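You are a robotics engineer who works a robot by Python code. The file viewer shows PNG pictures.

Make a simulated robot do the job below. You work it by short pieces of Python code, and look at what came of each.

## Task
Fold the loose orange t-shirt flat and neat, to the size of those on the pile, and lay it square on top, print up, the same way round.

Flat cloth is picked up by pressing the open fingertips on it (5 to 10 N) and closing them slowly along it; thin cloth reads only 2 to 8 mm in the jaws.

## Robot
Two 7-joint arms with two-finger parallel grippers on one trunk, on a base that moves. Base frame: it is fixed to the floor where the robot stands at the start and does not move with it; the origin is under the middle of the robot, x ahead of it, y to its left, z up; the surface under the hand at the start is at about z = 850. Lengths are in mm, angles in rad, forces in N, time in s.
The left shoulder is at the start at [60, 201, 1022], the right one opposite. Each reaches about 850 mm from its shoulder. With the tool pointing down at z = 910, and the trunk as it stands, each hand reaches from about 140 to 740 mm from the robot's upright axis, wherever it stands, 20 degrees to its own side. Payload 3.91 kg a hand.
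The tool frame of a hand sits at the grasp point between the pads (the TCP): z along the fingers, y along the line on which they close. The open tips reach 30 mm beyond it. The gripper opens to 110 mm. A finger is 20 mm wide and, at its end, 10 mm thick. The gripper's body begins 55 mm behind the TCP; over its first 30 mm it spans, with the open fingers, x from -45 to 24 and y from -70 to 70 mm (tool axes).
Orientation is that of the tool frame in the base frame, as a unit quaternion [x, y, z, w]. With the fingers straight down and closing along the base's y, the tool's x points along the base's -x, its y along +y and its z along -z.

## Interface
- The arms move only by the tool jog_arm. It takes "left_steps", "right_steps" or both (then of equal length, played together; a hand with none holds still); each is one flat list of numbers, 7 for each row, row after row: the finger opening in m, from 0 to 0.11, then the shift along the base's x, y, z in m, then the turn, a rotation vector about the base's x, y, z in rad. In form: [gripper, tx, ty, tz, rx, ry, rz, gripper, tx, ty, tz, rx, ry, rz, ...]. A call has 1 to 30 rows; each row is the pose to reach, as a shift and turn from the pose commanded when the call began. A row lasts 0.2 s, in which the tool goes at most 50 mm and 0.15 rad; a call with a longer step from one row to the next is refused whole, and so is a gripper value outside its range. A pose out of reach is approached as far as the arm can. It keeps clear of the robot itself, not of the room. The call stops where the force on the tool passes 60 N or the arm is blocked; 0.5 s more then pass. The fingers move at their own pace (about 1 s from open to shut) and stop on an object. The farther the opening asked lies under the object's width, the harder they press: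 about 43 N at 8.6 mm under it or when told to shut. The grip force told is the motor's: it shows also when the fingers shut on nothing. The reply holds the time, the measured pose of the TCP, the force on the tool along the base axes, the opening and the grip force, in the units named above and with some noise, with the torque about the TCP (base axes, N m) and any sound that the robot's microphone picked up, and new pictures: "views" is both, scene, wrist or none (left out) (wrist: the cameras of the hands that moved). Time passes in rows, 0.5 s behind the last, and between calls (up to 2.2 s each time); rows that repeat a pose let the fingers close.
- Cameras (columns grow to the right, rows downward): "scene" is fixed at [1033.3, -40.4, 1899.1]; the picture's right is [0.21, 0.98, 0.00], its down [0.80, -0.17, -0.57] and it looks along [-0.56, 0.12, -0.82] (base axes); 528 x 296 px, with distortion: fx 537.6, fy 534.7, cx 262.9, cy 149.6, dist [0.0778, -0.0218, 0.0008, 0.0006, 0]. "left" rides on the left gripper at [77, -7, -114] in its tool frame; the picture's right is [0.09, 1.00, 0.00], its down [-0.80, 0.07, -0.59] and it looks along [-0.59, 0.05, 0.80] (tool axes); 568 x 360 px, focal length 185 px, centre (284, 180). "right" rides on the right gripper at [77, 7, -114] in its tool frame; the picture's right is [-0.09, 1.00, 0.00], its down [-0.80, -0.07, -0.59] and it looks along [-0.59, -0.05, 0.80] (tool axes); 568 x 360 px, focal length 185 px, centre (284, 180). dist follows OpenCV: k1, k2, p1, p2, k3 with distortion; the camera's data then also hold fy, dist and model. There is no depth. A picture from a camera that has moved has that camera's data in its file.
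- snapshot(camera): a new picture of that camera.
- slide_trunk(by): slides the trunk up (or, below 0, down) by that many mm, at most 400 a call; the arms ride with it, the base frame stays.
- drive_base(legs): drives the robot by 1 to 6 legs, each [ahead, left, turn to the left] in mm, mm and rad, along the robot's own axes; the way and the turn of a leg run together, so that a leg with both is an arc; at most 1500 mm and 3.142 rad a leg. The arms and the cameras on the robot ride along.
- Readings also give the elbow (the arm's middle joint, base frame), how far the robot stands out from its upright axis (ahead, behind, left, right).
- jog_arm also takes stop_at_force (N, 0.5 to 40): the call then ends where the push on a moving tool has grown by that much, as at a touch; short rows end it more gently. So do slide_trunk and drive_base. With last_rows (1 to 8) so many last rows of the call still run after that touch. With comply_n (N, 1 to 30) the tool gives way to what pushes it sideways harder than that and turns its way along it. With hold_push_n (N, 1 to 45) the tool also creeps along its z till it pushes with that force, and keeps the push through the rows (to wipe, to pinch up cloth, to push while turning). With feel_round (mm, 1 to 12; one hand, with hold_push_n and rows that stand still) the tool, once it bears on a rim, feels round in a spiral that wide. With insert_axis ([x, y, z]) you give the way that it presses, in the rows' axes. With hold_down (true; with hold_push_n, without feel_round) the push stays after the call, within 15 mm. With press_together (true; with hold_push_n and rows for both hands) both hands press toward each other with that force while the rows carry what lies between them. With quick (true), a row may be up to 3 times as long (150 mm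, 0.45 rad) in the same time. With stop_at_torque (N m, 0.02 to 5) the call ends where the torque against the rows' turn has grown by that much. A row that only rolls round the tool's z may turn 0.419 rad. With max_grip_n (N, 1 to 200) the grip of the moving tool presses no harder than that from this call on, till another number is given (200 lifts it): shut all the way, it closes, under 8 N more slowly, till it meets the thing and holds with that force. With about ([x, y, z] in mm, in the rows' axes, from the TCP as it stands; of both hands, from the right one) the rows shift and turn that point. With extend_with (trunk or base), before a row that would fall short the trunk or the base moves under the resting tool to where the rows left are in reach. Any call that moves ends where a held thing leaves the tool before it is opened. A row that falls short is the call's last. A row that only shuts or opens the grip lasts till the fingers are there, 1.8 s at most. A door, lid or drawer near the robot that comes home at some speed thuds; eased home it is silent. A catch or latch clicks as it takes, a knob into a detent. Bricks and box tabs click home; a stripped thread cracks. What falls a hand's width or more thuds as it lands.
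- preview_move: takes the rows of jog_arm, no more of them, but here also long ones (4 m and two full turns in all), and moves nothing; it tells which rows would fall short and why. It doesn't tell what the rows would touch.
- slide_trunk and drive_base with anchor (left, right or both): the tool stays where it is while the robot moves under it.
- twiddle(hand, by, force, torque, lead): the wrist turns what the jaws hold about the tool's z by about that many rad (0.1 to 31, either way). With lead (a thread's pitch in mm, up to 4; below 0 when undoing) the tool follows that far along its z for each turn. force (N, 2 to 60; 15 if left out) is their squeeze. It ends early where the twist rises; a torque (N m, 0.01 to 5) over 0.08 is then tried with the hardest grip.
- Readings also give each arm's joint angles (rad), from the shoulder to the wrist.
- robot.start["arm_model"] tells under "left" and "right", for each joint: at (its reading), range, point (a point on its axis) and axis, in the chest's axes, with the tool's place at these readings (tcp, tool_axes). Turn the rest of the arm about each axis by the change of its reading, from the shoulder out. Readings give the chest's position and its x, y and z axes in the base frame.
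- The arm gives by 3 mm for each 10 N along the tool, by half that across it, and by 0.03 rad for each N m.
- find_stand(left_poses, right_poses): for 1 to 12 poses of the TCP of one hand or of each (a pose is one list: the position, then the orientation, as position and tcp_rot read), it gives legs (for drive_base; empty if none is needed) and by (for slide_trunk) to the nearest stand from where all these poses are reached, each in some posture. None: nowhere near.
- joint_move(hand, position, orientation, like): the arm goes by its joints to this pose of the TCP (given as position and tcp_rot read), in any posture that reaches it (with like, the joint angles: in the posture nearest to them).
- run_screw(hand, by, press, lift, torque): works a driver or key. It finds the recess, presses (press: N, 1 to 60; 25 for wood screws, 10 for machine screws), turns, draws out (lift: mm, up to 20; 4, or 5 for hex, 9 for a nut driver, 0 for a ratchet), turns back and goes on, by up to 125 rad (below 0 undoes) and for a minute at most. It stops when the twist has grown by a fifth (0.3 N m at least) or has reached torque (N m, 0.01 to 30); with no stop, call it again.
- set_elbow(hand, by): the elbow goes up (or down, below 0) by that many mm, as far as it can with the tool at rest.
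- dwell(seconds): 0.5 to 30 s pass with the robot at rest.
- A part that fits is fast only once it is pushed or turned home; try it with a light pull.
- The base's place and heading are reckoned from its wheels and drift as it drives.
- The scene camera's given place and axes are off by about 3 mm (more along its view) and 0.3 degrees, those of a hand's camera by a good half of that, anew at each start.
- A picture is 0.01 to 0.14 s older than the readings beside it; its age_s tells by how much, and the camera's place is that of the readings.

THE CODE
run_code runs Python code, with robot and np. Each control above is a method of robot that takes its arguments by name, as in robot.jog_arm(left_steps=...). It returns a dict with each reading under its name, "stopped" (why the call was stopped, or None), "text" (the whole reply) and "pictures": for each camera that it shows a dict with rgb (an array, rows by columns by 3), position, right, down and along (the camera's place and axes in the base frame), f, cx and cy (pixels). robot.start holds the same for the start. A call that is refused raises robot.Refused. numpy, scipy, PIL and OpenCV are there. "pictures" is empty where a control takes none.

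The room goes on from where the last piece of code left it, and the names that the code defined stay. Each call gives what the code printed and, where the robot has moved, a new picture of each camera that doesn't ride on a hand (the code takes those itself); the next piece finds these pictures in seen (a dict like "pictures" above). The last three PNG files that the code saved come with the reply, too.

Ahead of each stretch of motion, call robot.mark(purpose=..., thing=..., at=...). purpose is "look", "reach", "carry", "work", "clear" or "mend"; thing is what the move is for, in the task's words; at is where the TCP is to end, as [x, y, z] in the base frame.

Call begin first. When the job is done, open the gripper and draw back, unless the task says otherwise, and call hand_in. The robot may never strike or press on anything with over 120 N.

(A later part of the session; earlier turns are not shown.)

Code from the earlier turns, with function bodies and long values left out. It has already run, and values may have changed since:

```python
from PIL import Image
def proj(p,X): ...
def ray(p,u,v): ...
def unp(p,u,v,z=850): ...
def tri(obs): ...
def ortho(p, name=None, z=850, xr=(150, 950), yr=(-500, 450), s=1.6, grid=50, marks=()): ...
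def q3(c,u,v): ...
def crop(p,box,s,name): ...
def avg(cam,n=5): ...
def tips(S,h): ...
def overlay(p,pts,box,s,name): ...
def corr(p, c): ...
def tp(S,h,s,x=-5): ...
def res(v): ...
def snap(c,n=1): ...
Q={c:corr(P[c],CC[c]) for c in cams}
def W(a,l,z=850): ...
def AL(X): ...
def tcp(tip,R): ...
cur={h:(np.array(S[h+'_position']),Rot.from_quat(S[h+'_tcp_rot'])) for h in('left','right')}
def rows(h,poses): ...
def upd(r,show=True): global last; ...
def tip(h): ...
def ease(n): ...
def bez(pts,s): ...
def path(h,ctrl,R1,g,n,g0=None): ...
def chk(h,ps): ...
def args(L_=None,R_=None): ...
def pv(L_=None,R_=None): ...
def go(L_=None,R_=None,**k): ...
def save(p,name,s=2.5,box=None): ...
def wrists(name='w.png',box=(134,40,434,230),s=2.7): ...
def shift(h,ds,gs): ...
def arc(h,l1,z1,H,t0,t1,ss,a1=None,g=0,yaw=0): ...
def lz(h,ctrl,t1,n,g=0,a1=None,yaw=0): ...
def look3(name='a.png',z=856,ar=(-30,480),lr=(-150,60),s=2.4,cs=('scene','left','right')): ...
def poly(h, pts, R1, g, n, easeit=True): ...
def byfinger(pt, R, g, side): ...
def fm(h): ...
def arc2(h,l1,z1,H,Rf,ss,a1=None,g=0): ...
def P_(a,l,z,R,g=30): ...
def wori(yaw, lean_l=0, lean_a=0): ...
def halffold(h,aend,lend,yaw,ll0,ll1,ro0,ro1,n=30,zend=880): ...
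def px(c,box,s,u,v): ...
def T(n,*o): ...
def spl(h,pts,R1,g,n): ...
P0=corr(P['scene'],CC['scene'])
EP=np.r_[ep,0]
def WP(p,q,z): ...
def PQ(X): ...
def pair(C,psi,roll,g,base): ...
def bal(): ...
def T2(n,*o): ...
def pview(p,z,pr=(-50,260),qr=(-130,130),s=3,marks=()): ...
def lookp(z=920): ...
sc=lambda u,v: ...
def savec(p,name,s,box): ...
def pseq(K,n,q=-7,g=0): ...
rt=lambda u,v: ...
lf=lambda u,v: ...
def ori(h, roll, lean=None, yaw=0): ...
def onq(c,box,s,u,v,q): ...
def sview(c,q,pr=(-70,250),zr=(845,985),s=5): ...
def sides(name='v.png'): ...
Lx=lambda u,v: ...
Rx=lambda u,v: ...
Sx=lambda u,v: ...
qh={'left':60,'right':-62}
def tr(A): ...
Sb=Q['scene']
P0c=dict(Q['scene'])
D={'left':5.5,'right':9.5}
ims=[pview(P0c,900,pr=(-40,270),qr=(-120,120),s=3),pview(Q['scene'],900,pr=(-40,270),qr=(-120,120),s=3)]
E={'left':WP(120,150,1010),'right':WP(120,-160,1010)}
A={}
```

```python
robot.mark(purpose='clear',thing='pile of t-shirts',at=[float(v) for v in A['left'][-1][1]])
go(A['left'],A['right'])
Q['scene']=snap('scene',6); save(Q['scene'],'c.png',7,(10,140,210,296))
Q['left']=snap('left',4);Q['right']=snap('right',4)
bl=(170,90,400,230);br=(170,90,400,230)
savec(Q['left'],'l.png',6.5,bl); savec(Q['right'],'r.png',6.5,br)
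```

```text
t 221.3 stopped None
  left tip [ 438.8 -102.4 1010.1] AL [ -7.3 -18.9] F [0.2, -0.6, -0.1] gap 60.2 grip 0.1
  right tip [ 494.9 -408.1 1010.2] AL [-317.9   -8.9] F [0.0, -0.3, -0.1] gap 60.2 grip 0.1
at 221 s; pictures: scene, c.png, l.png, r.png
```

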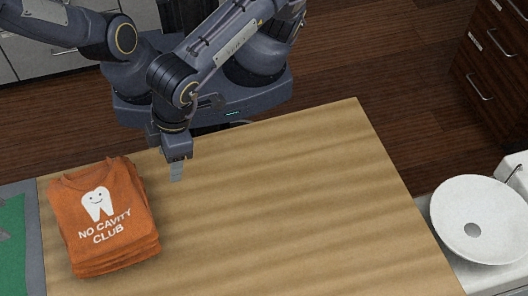

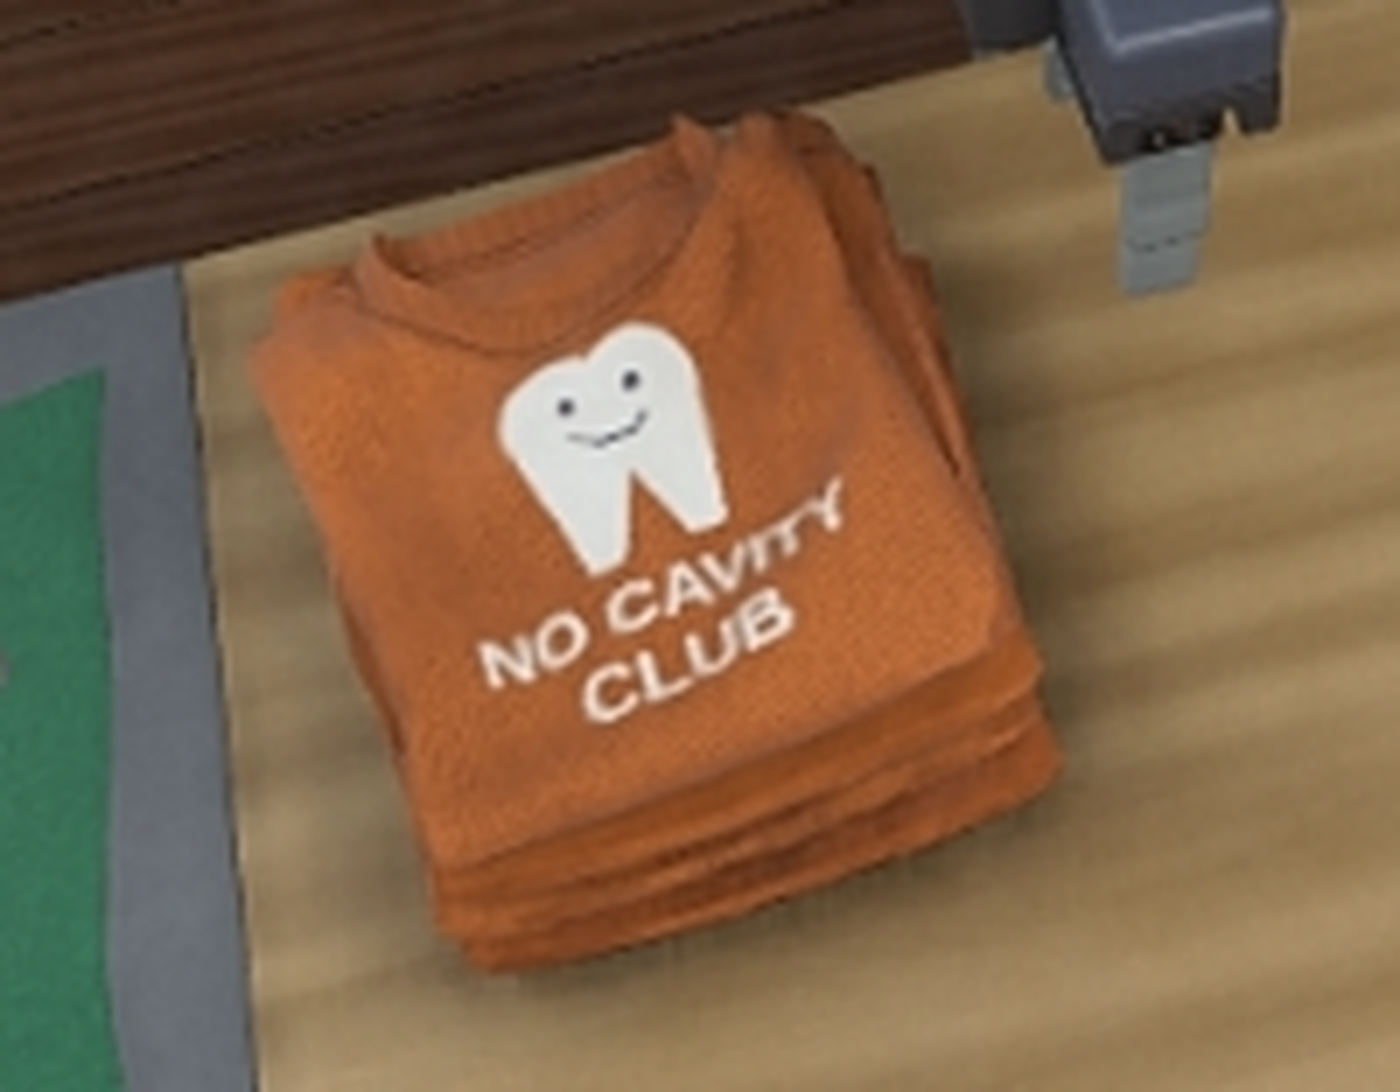

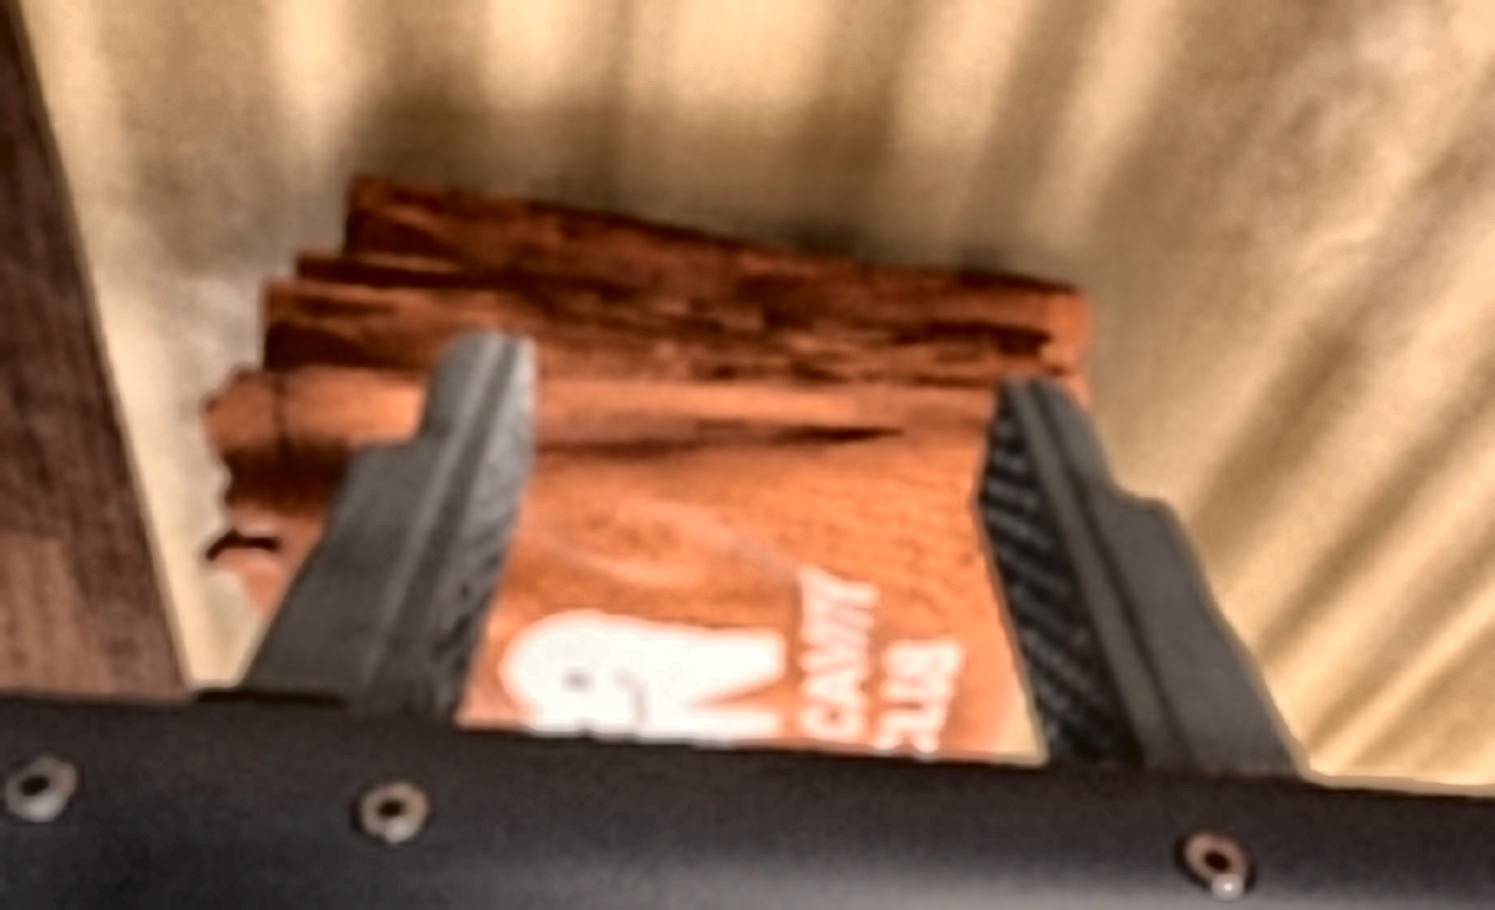

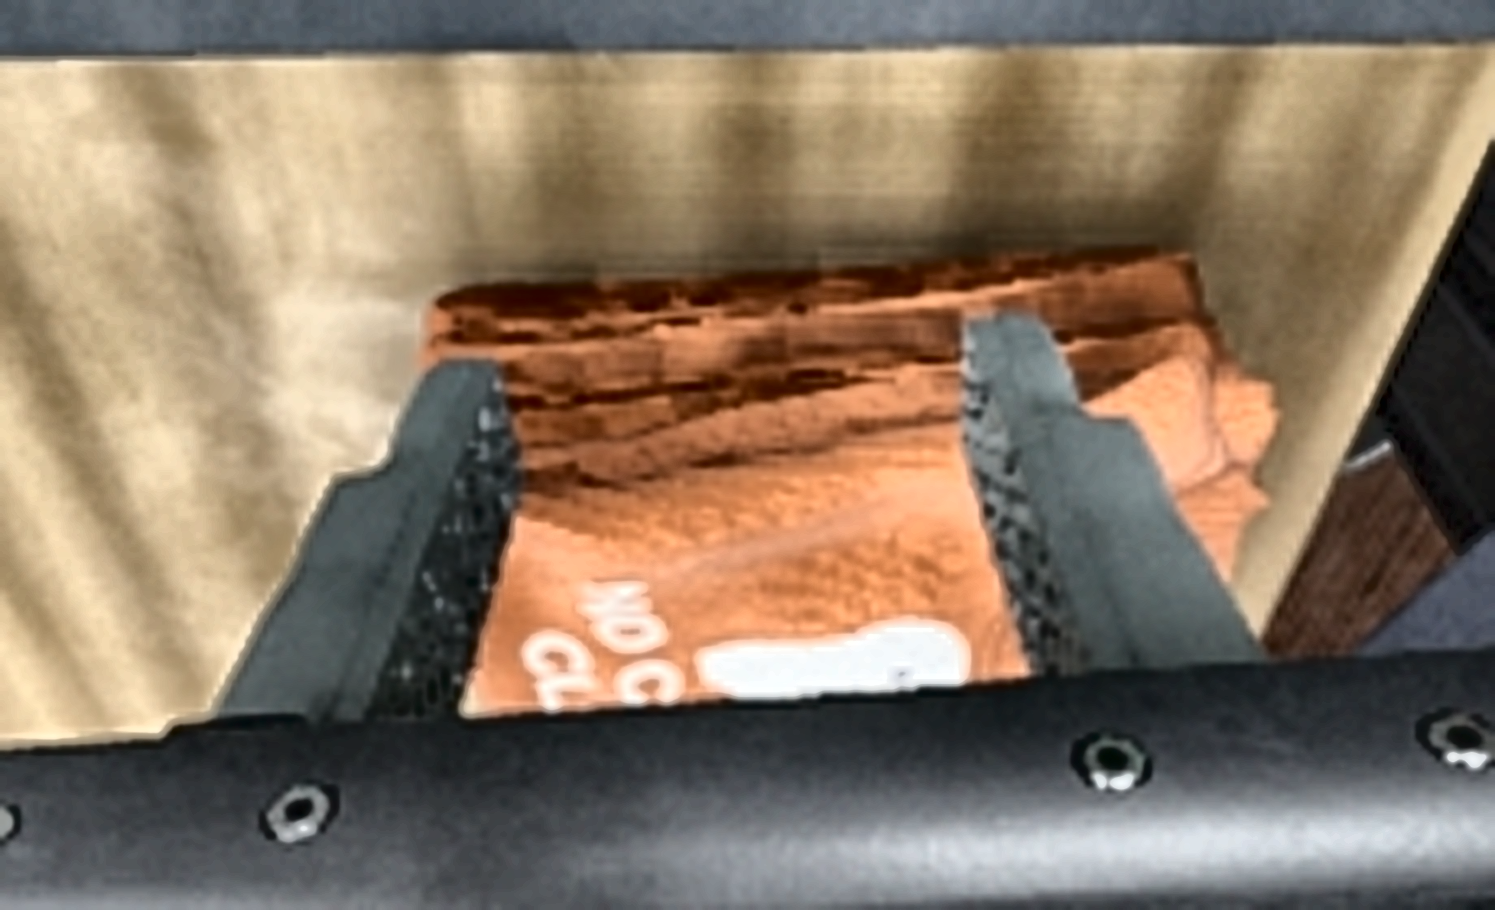

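```python
bs=(10,140,210,296)
Lx=lambda u,v:px('left',bl,6.5,u,v);Rx=lambda u,v:px('right',br,6.5,u,v);Sx=lambda u,v:px('scene',bs,7,u,v)
T2('collar R',Rx(1268,505),Sx(377,232))
T2('collar L',Lx(207,557),Sx(678,113))
T2('hem R',Rx(1275,385),Sx(300,272))
T2('hem L',Lx(203,408),Sx(808,115))
T2('shoulder R',Rx(1195,355),Sx(250,355))
T2('shoulder L',Lx(222,498),Sx(752,115))
T2('eye L',Lx(578,682),Sx(631,380))
T2('eye R',Rx(903,674),Sx(567,407))
T2('Y top',Lx(803,572),Sx(843,480))
T2('B',Lx(958,648),Sx(793,625))
T2('N top',Rx(643,585),Sx(478,650))
T2('C',Rx(545,635),Sx(583,700))
T2('root L',Lx(782,645),Sx(712,525))
T2('root R',Rx(698,660),Sx(603,573))
ims=[pview(P0c,900,pr=(-40,270),qr=(-120,120),s=3),pview(Q['scene'],930,pr=(-40,270),qr=(-120,120),s=3)]
Image.fromarray(np.hstack(ims)).save('a.png')
sides()
savec(Q['scene'],'c.png',9,(30,145,180,290))
```

```text
collar R [ -4.5 -54.2] 928.7 0.4
collar L [-4.2 39.3] 938.1 1.4
hem R [ -5.9 -80.1] 916.4 1.5
hem L [ 0.  74.8] 924.5 0.7
shoulder R [ 19.5 -97.1] 922.9 0.1
shoulder L [ 4.5 59.7] 938.2 1.1
eye L [85.3  6.1] 942.4 0.8
eye R [ 85.1 -13.7] 940.6 0.4
Y top [139.7  53.9] 942.4 0.3
B [180.7  30.6] 943.6 0.8
N top [149.5 -52.4] 937.4 0.1
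C [176.6 -30.9] 934.3 1.3
root L [137.3  16.8] 935.1 1.2
root R [138.7 -16.9] 933.9 0.8
at 221 s; pictures: a.png, v.png, c.png
```

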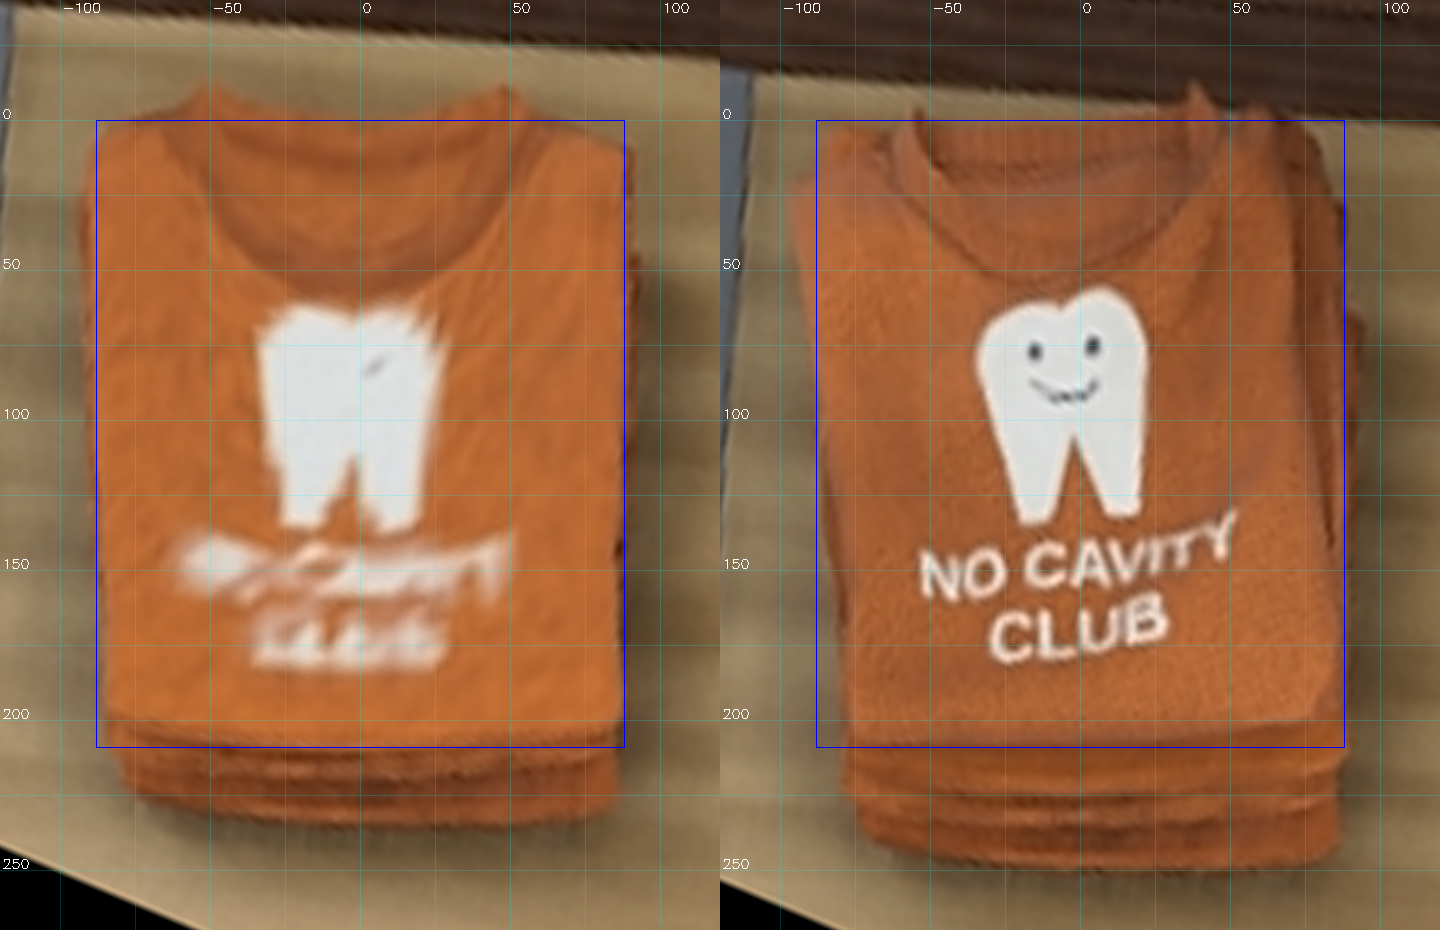

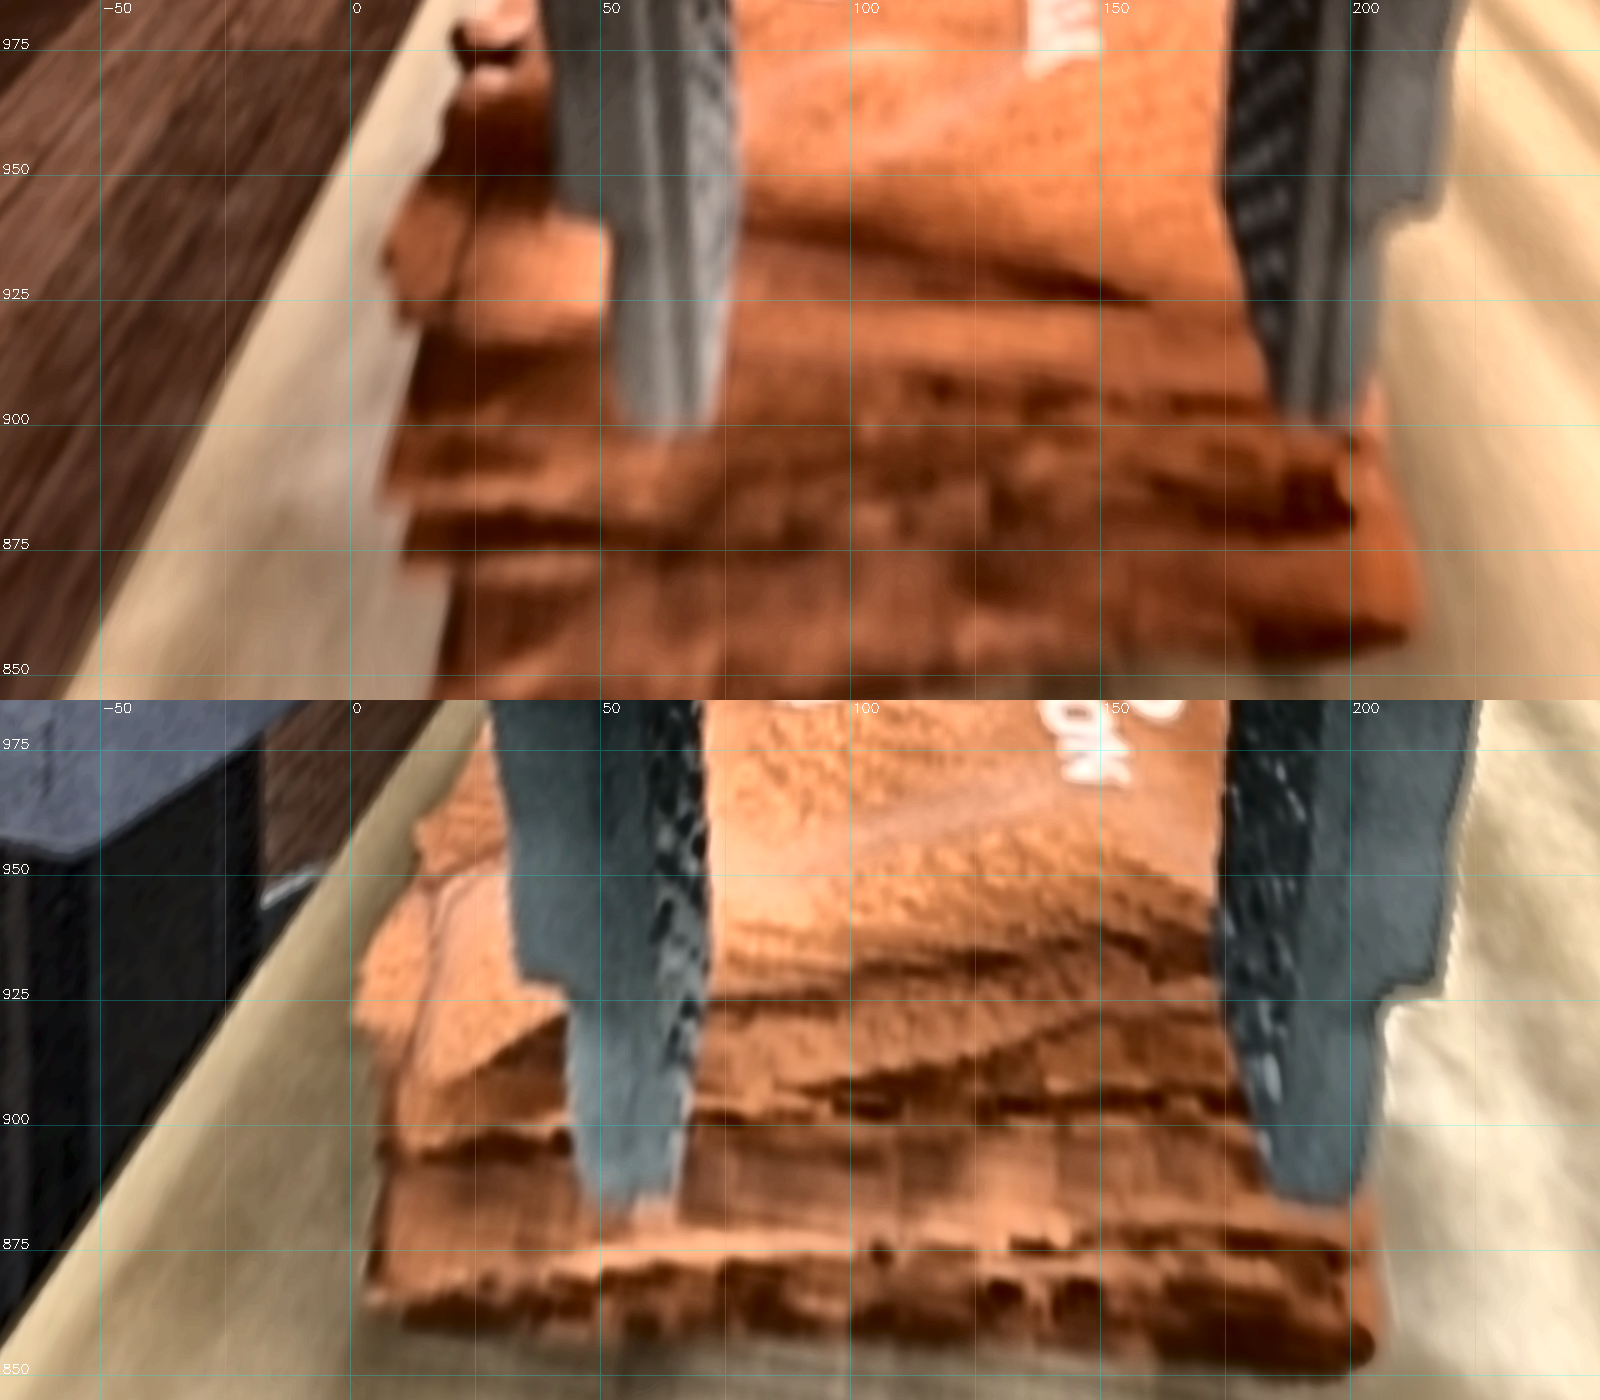

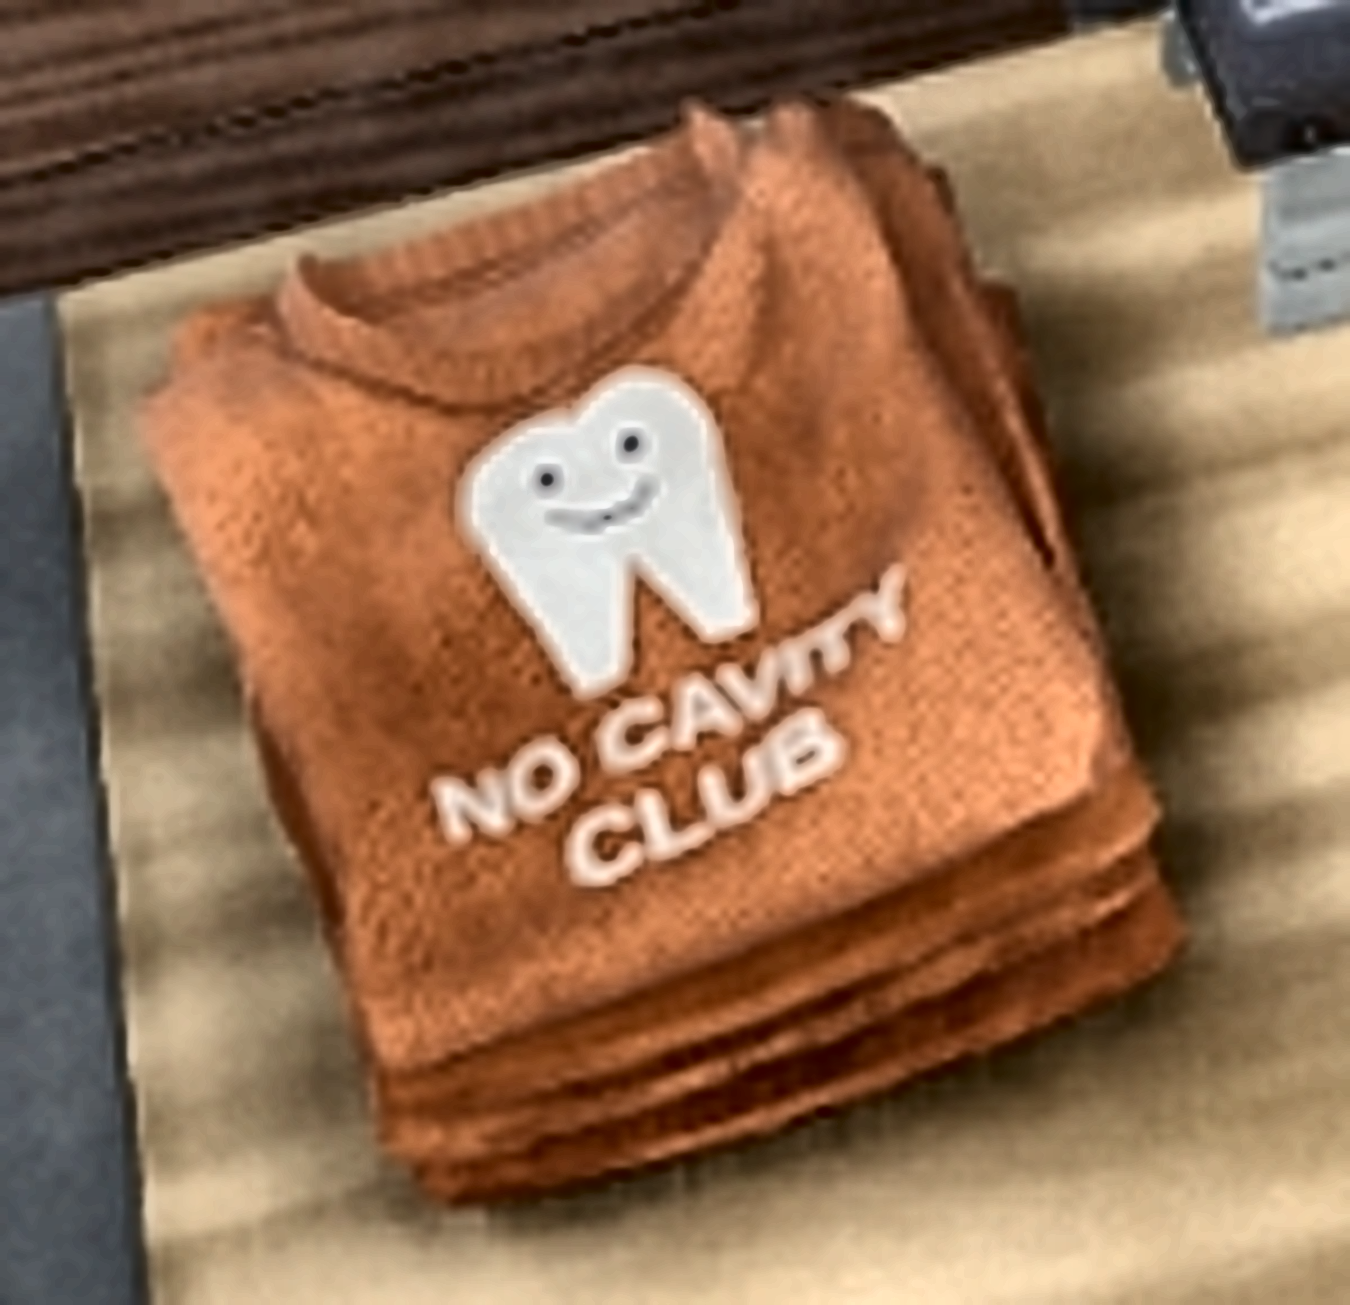

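```python
E={'left':WP(50,235,1075),'right':WP(50,-195,1075)}
A={h:path(h,[E[h]],cur[h][1],60,6) for h in cur}
pv(A['left'],A['right'])
t_=robot.preview_move(**args(A['left'],A['right']))['text']
if 'every row is in reach' in t_:
    robot.mark(purpose='clear',thing='pile of t-shirts',at=[float(v) for v in A['left'][-1][1]])
    go(A['left'],A['right'])
Q['scene']=snap('scene',6)
Image.fromarray(np.hstack([np.array(Image.fromarray(p['rgb']).resize((792,444),Image.LANCZOS)) for p in (P0,Q['scene'])])).save('s.png')
save(Q['scene'],'c.png',6,(10,140,210,296))
wrists('w.png',(134,60,434,250),2.6)
```

```text
[array([29.29,  0.  ]), array([23.188,  0.   ])] every row is in reach
t 223.0 stopped None
  left tip [ 354.4  -32.4 1074.9] AL [ 74.5 -92. ] F [-0.2, -0.3, 0.2] gap 60.2 grip 0.1
  right tip [ 432.9 -454.6 1075. ] AL [-354.7  -77.1] F [0.0, -0.2, -0.3] gap 60.2 grip 0.0
at 223 s; pictures: scene, s.png, c.png, w.png
```

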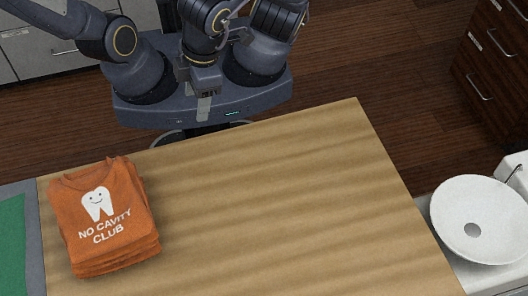

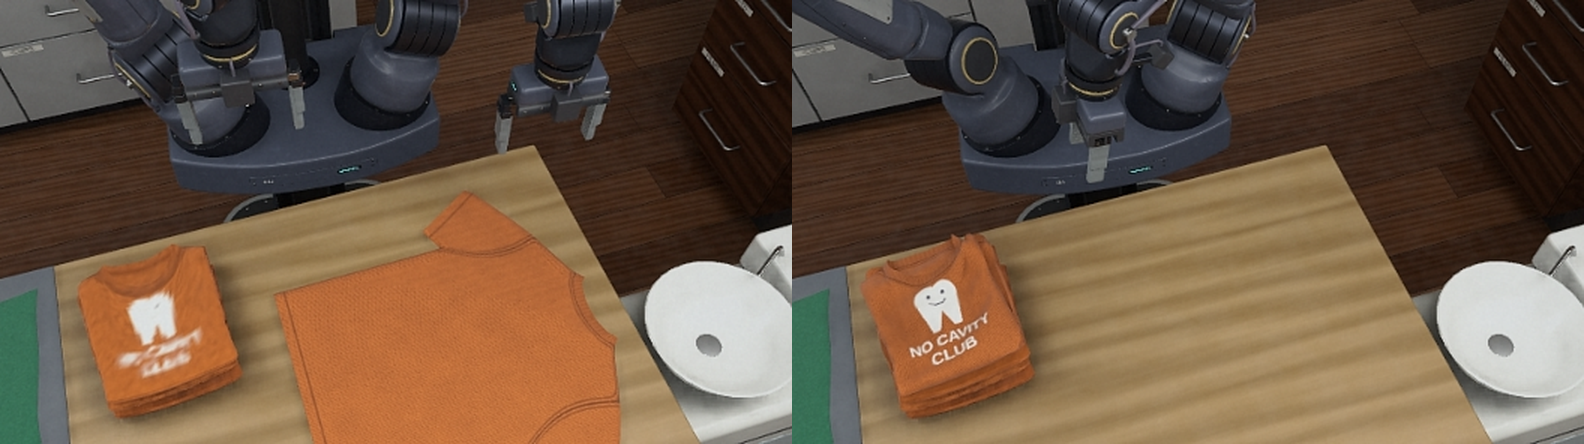

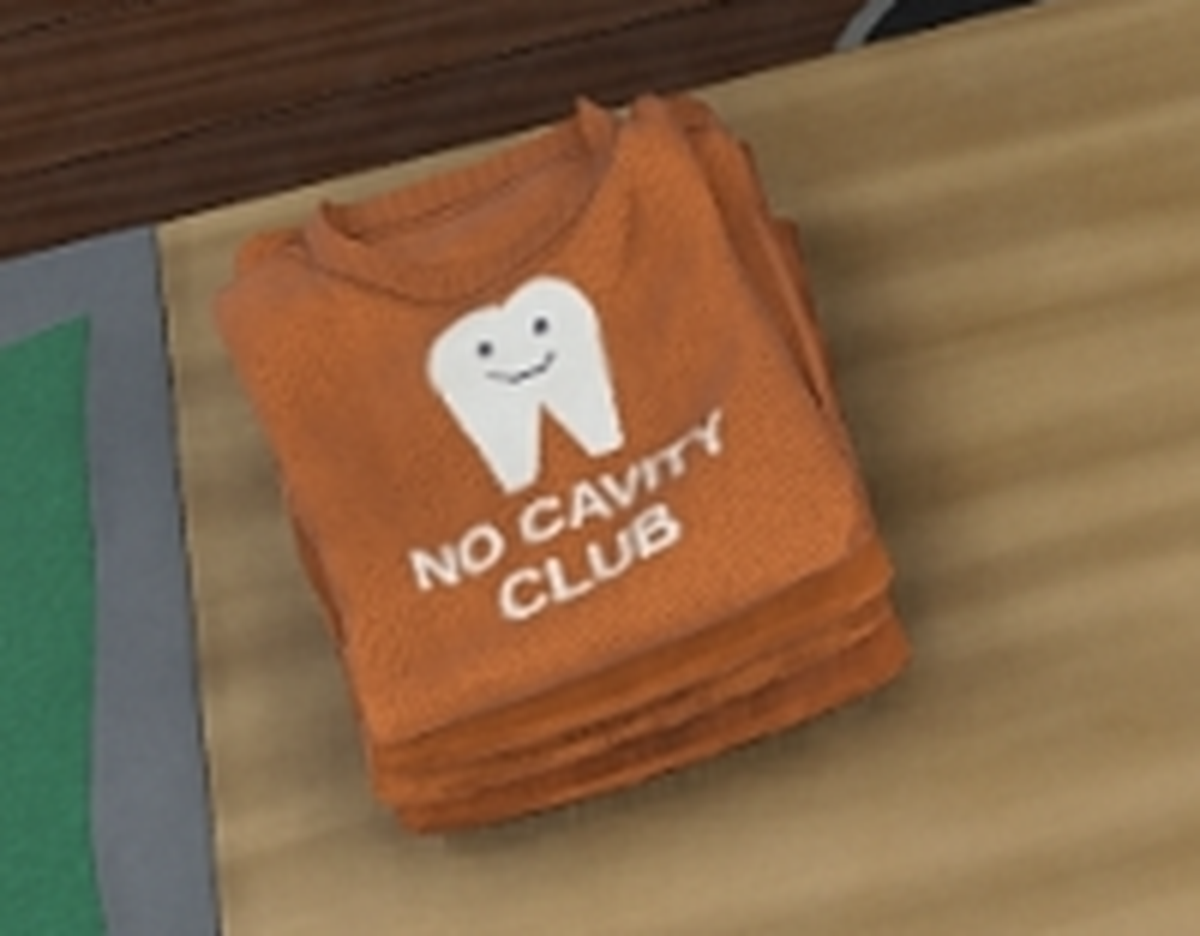

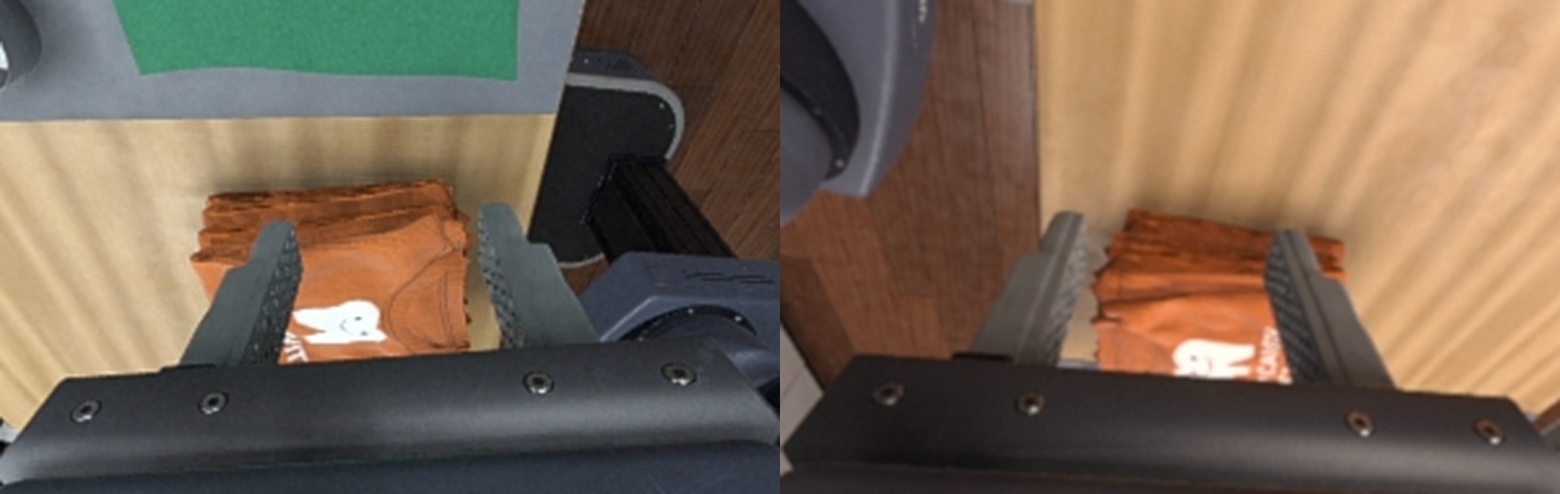

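Request:
hand_in()

```text
Handed in.
```

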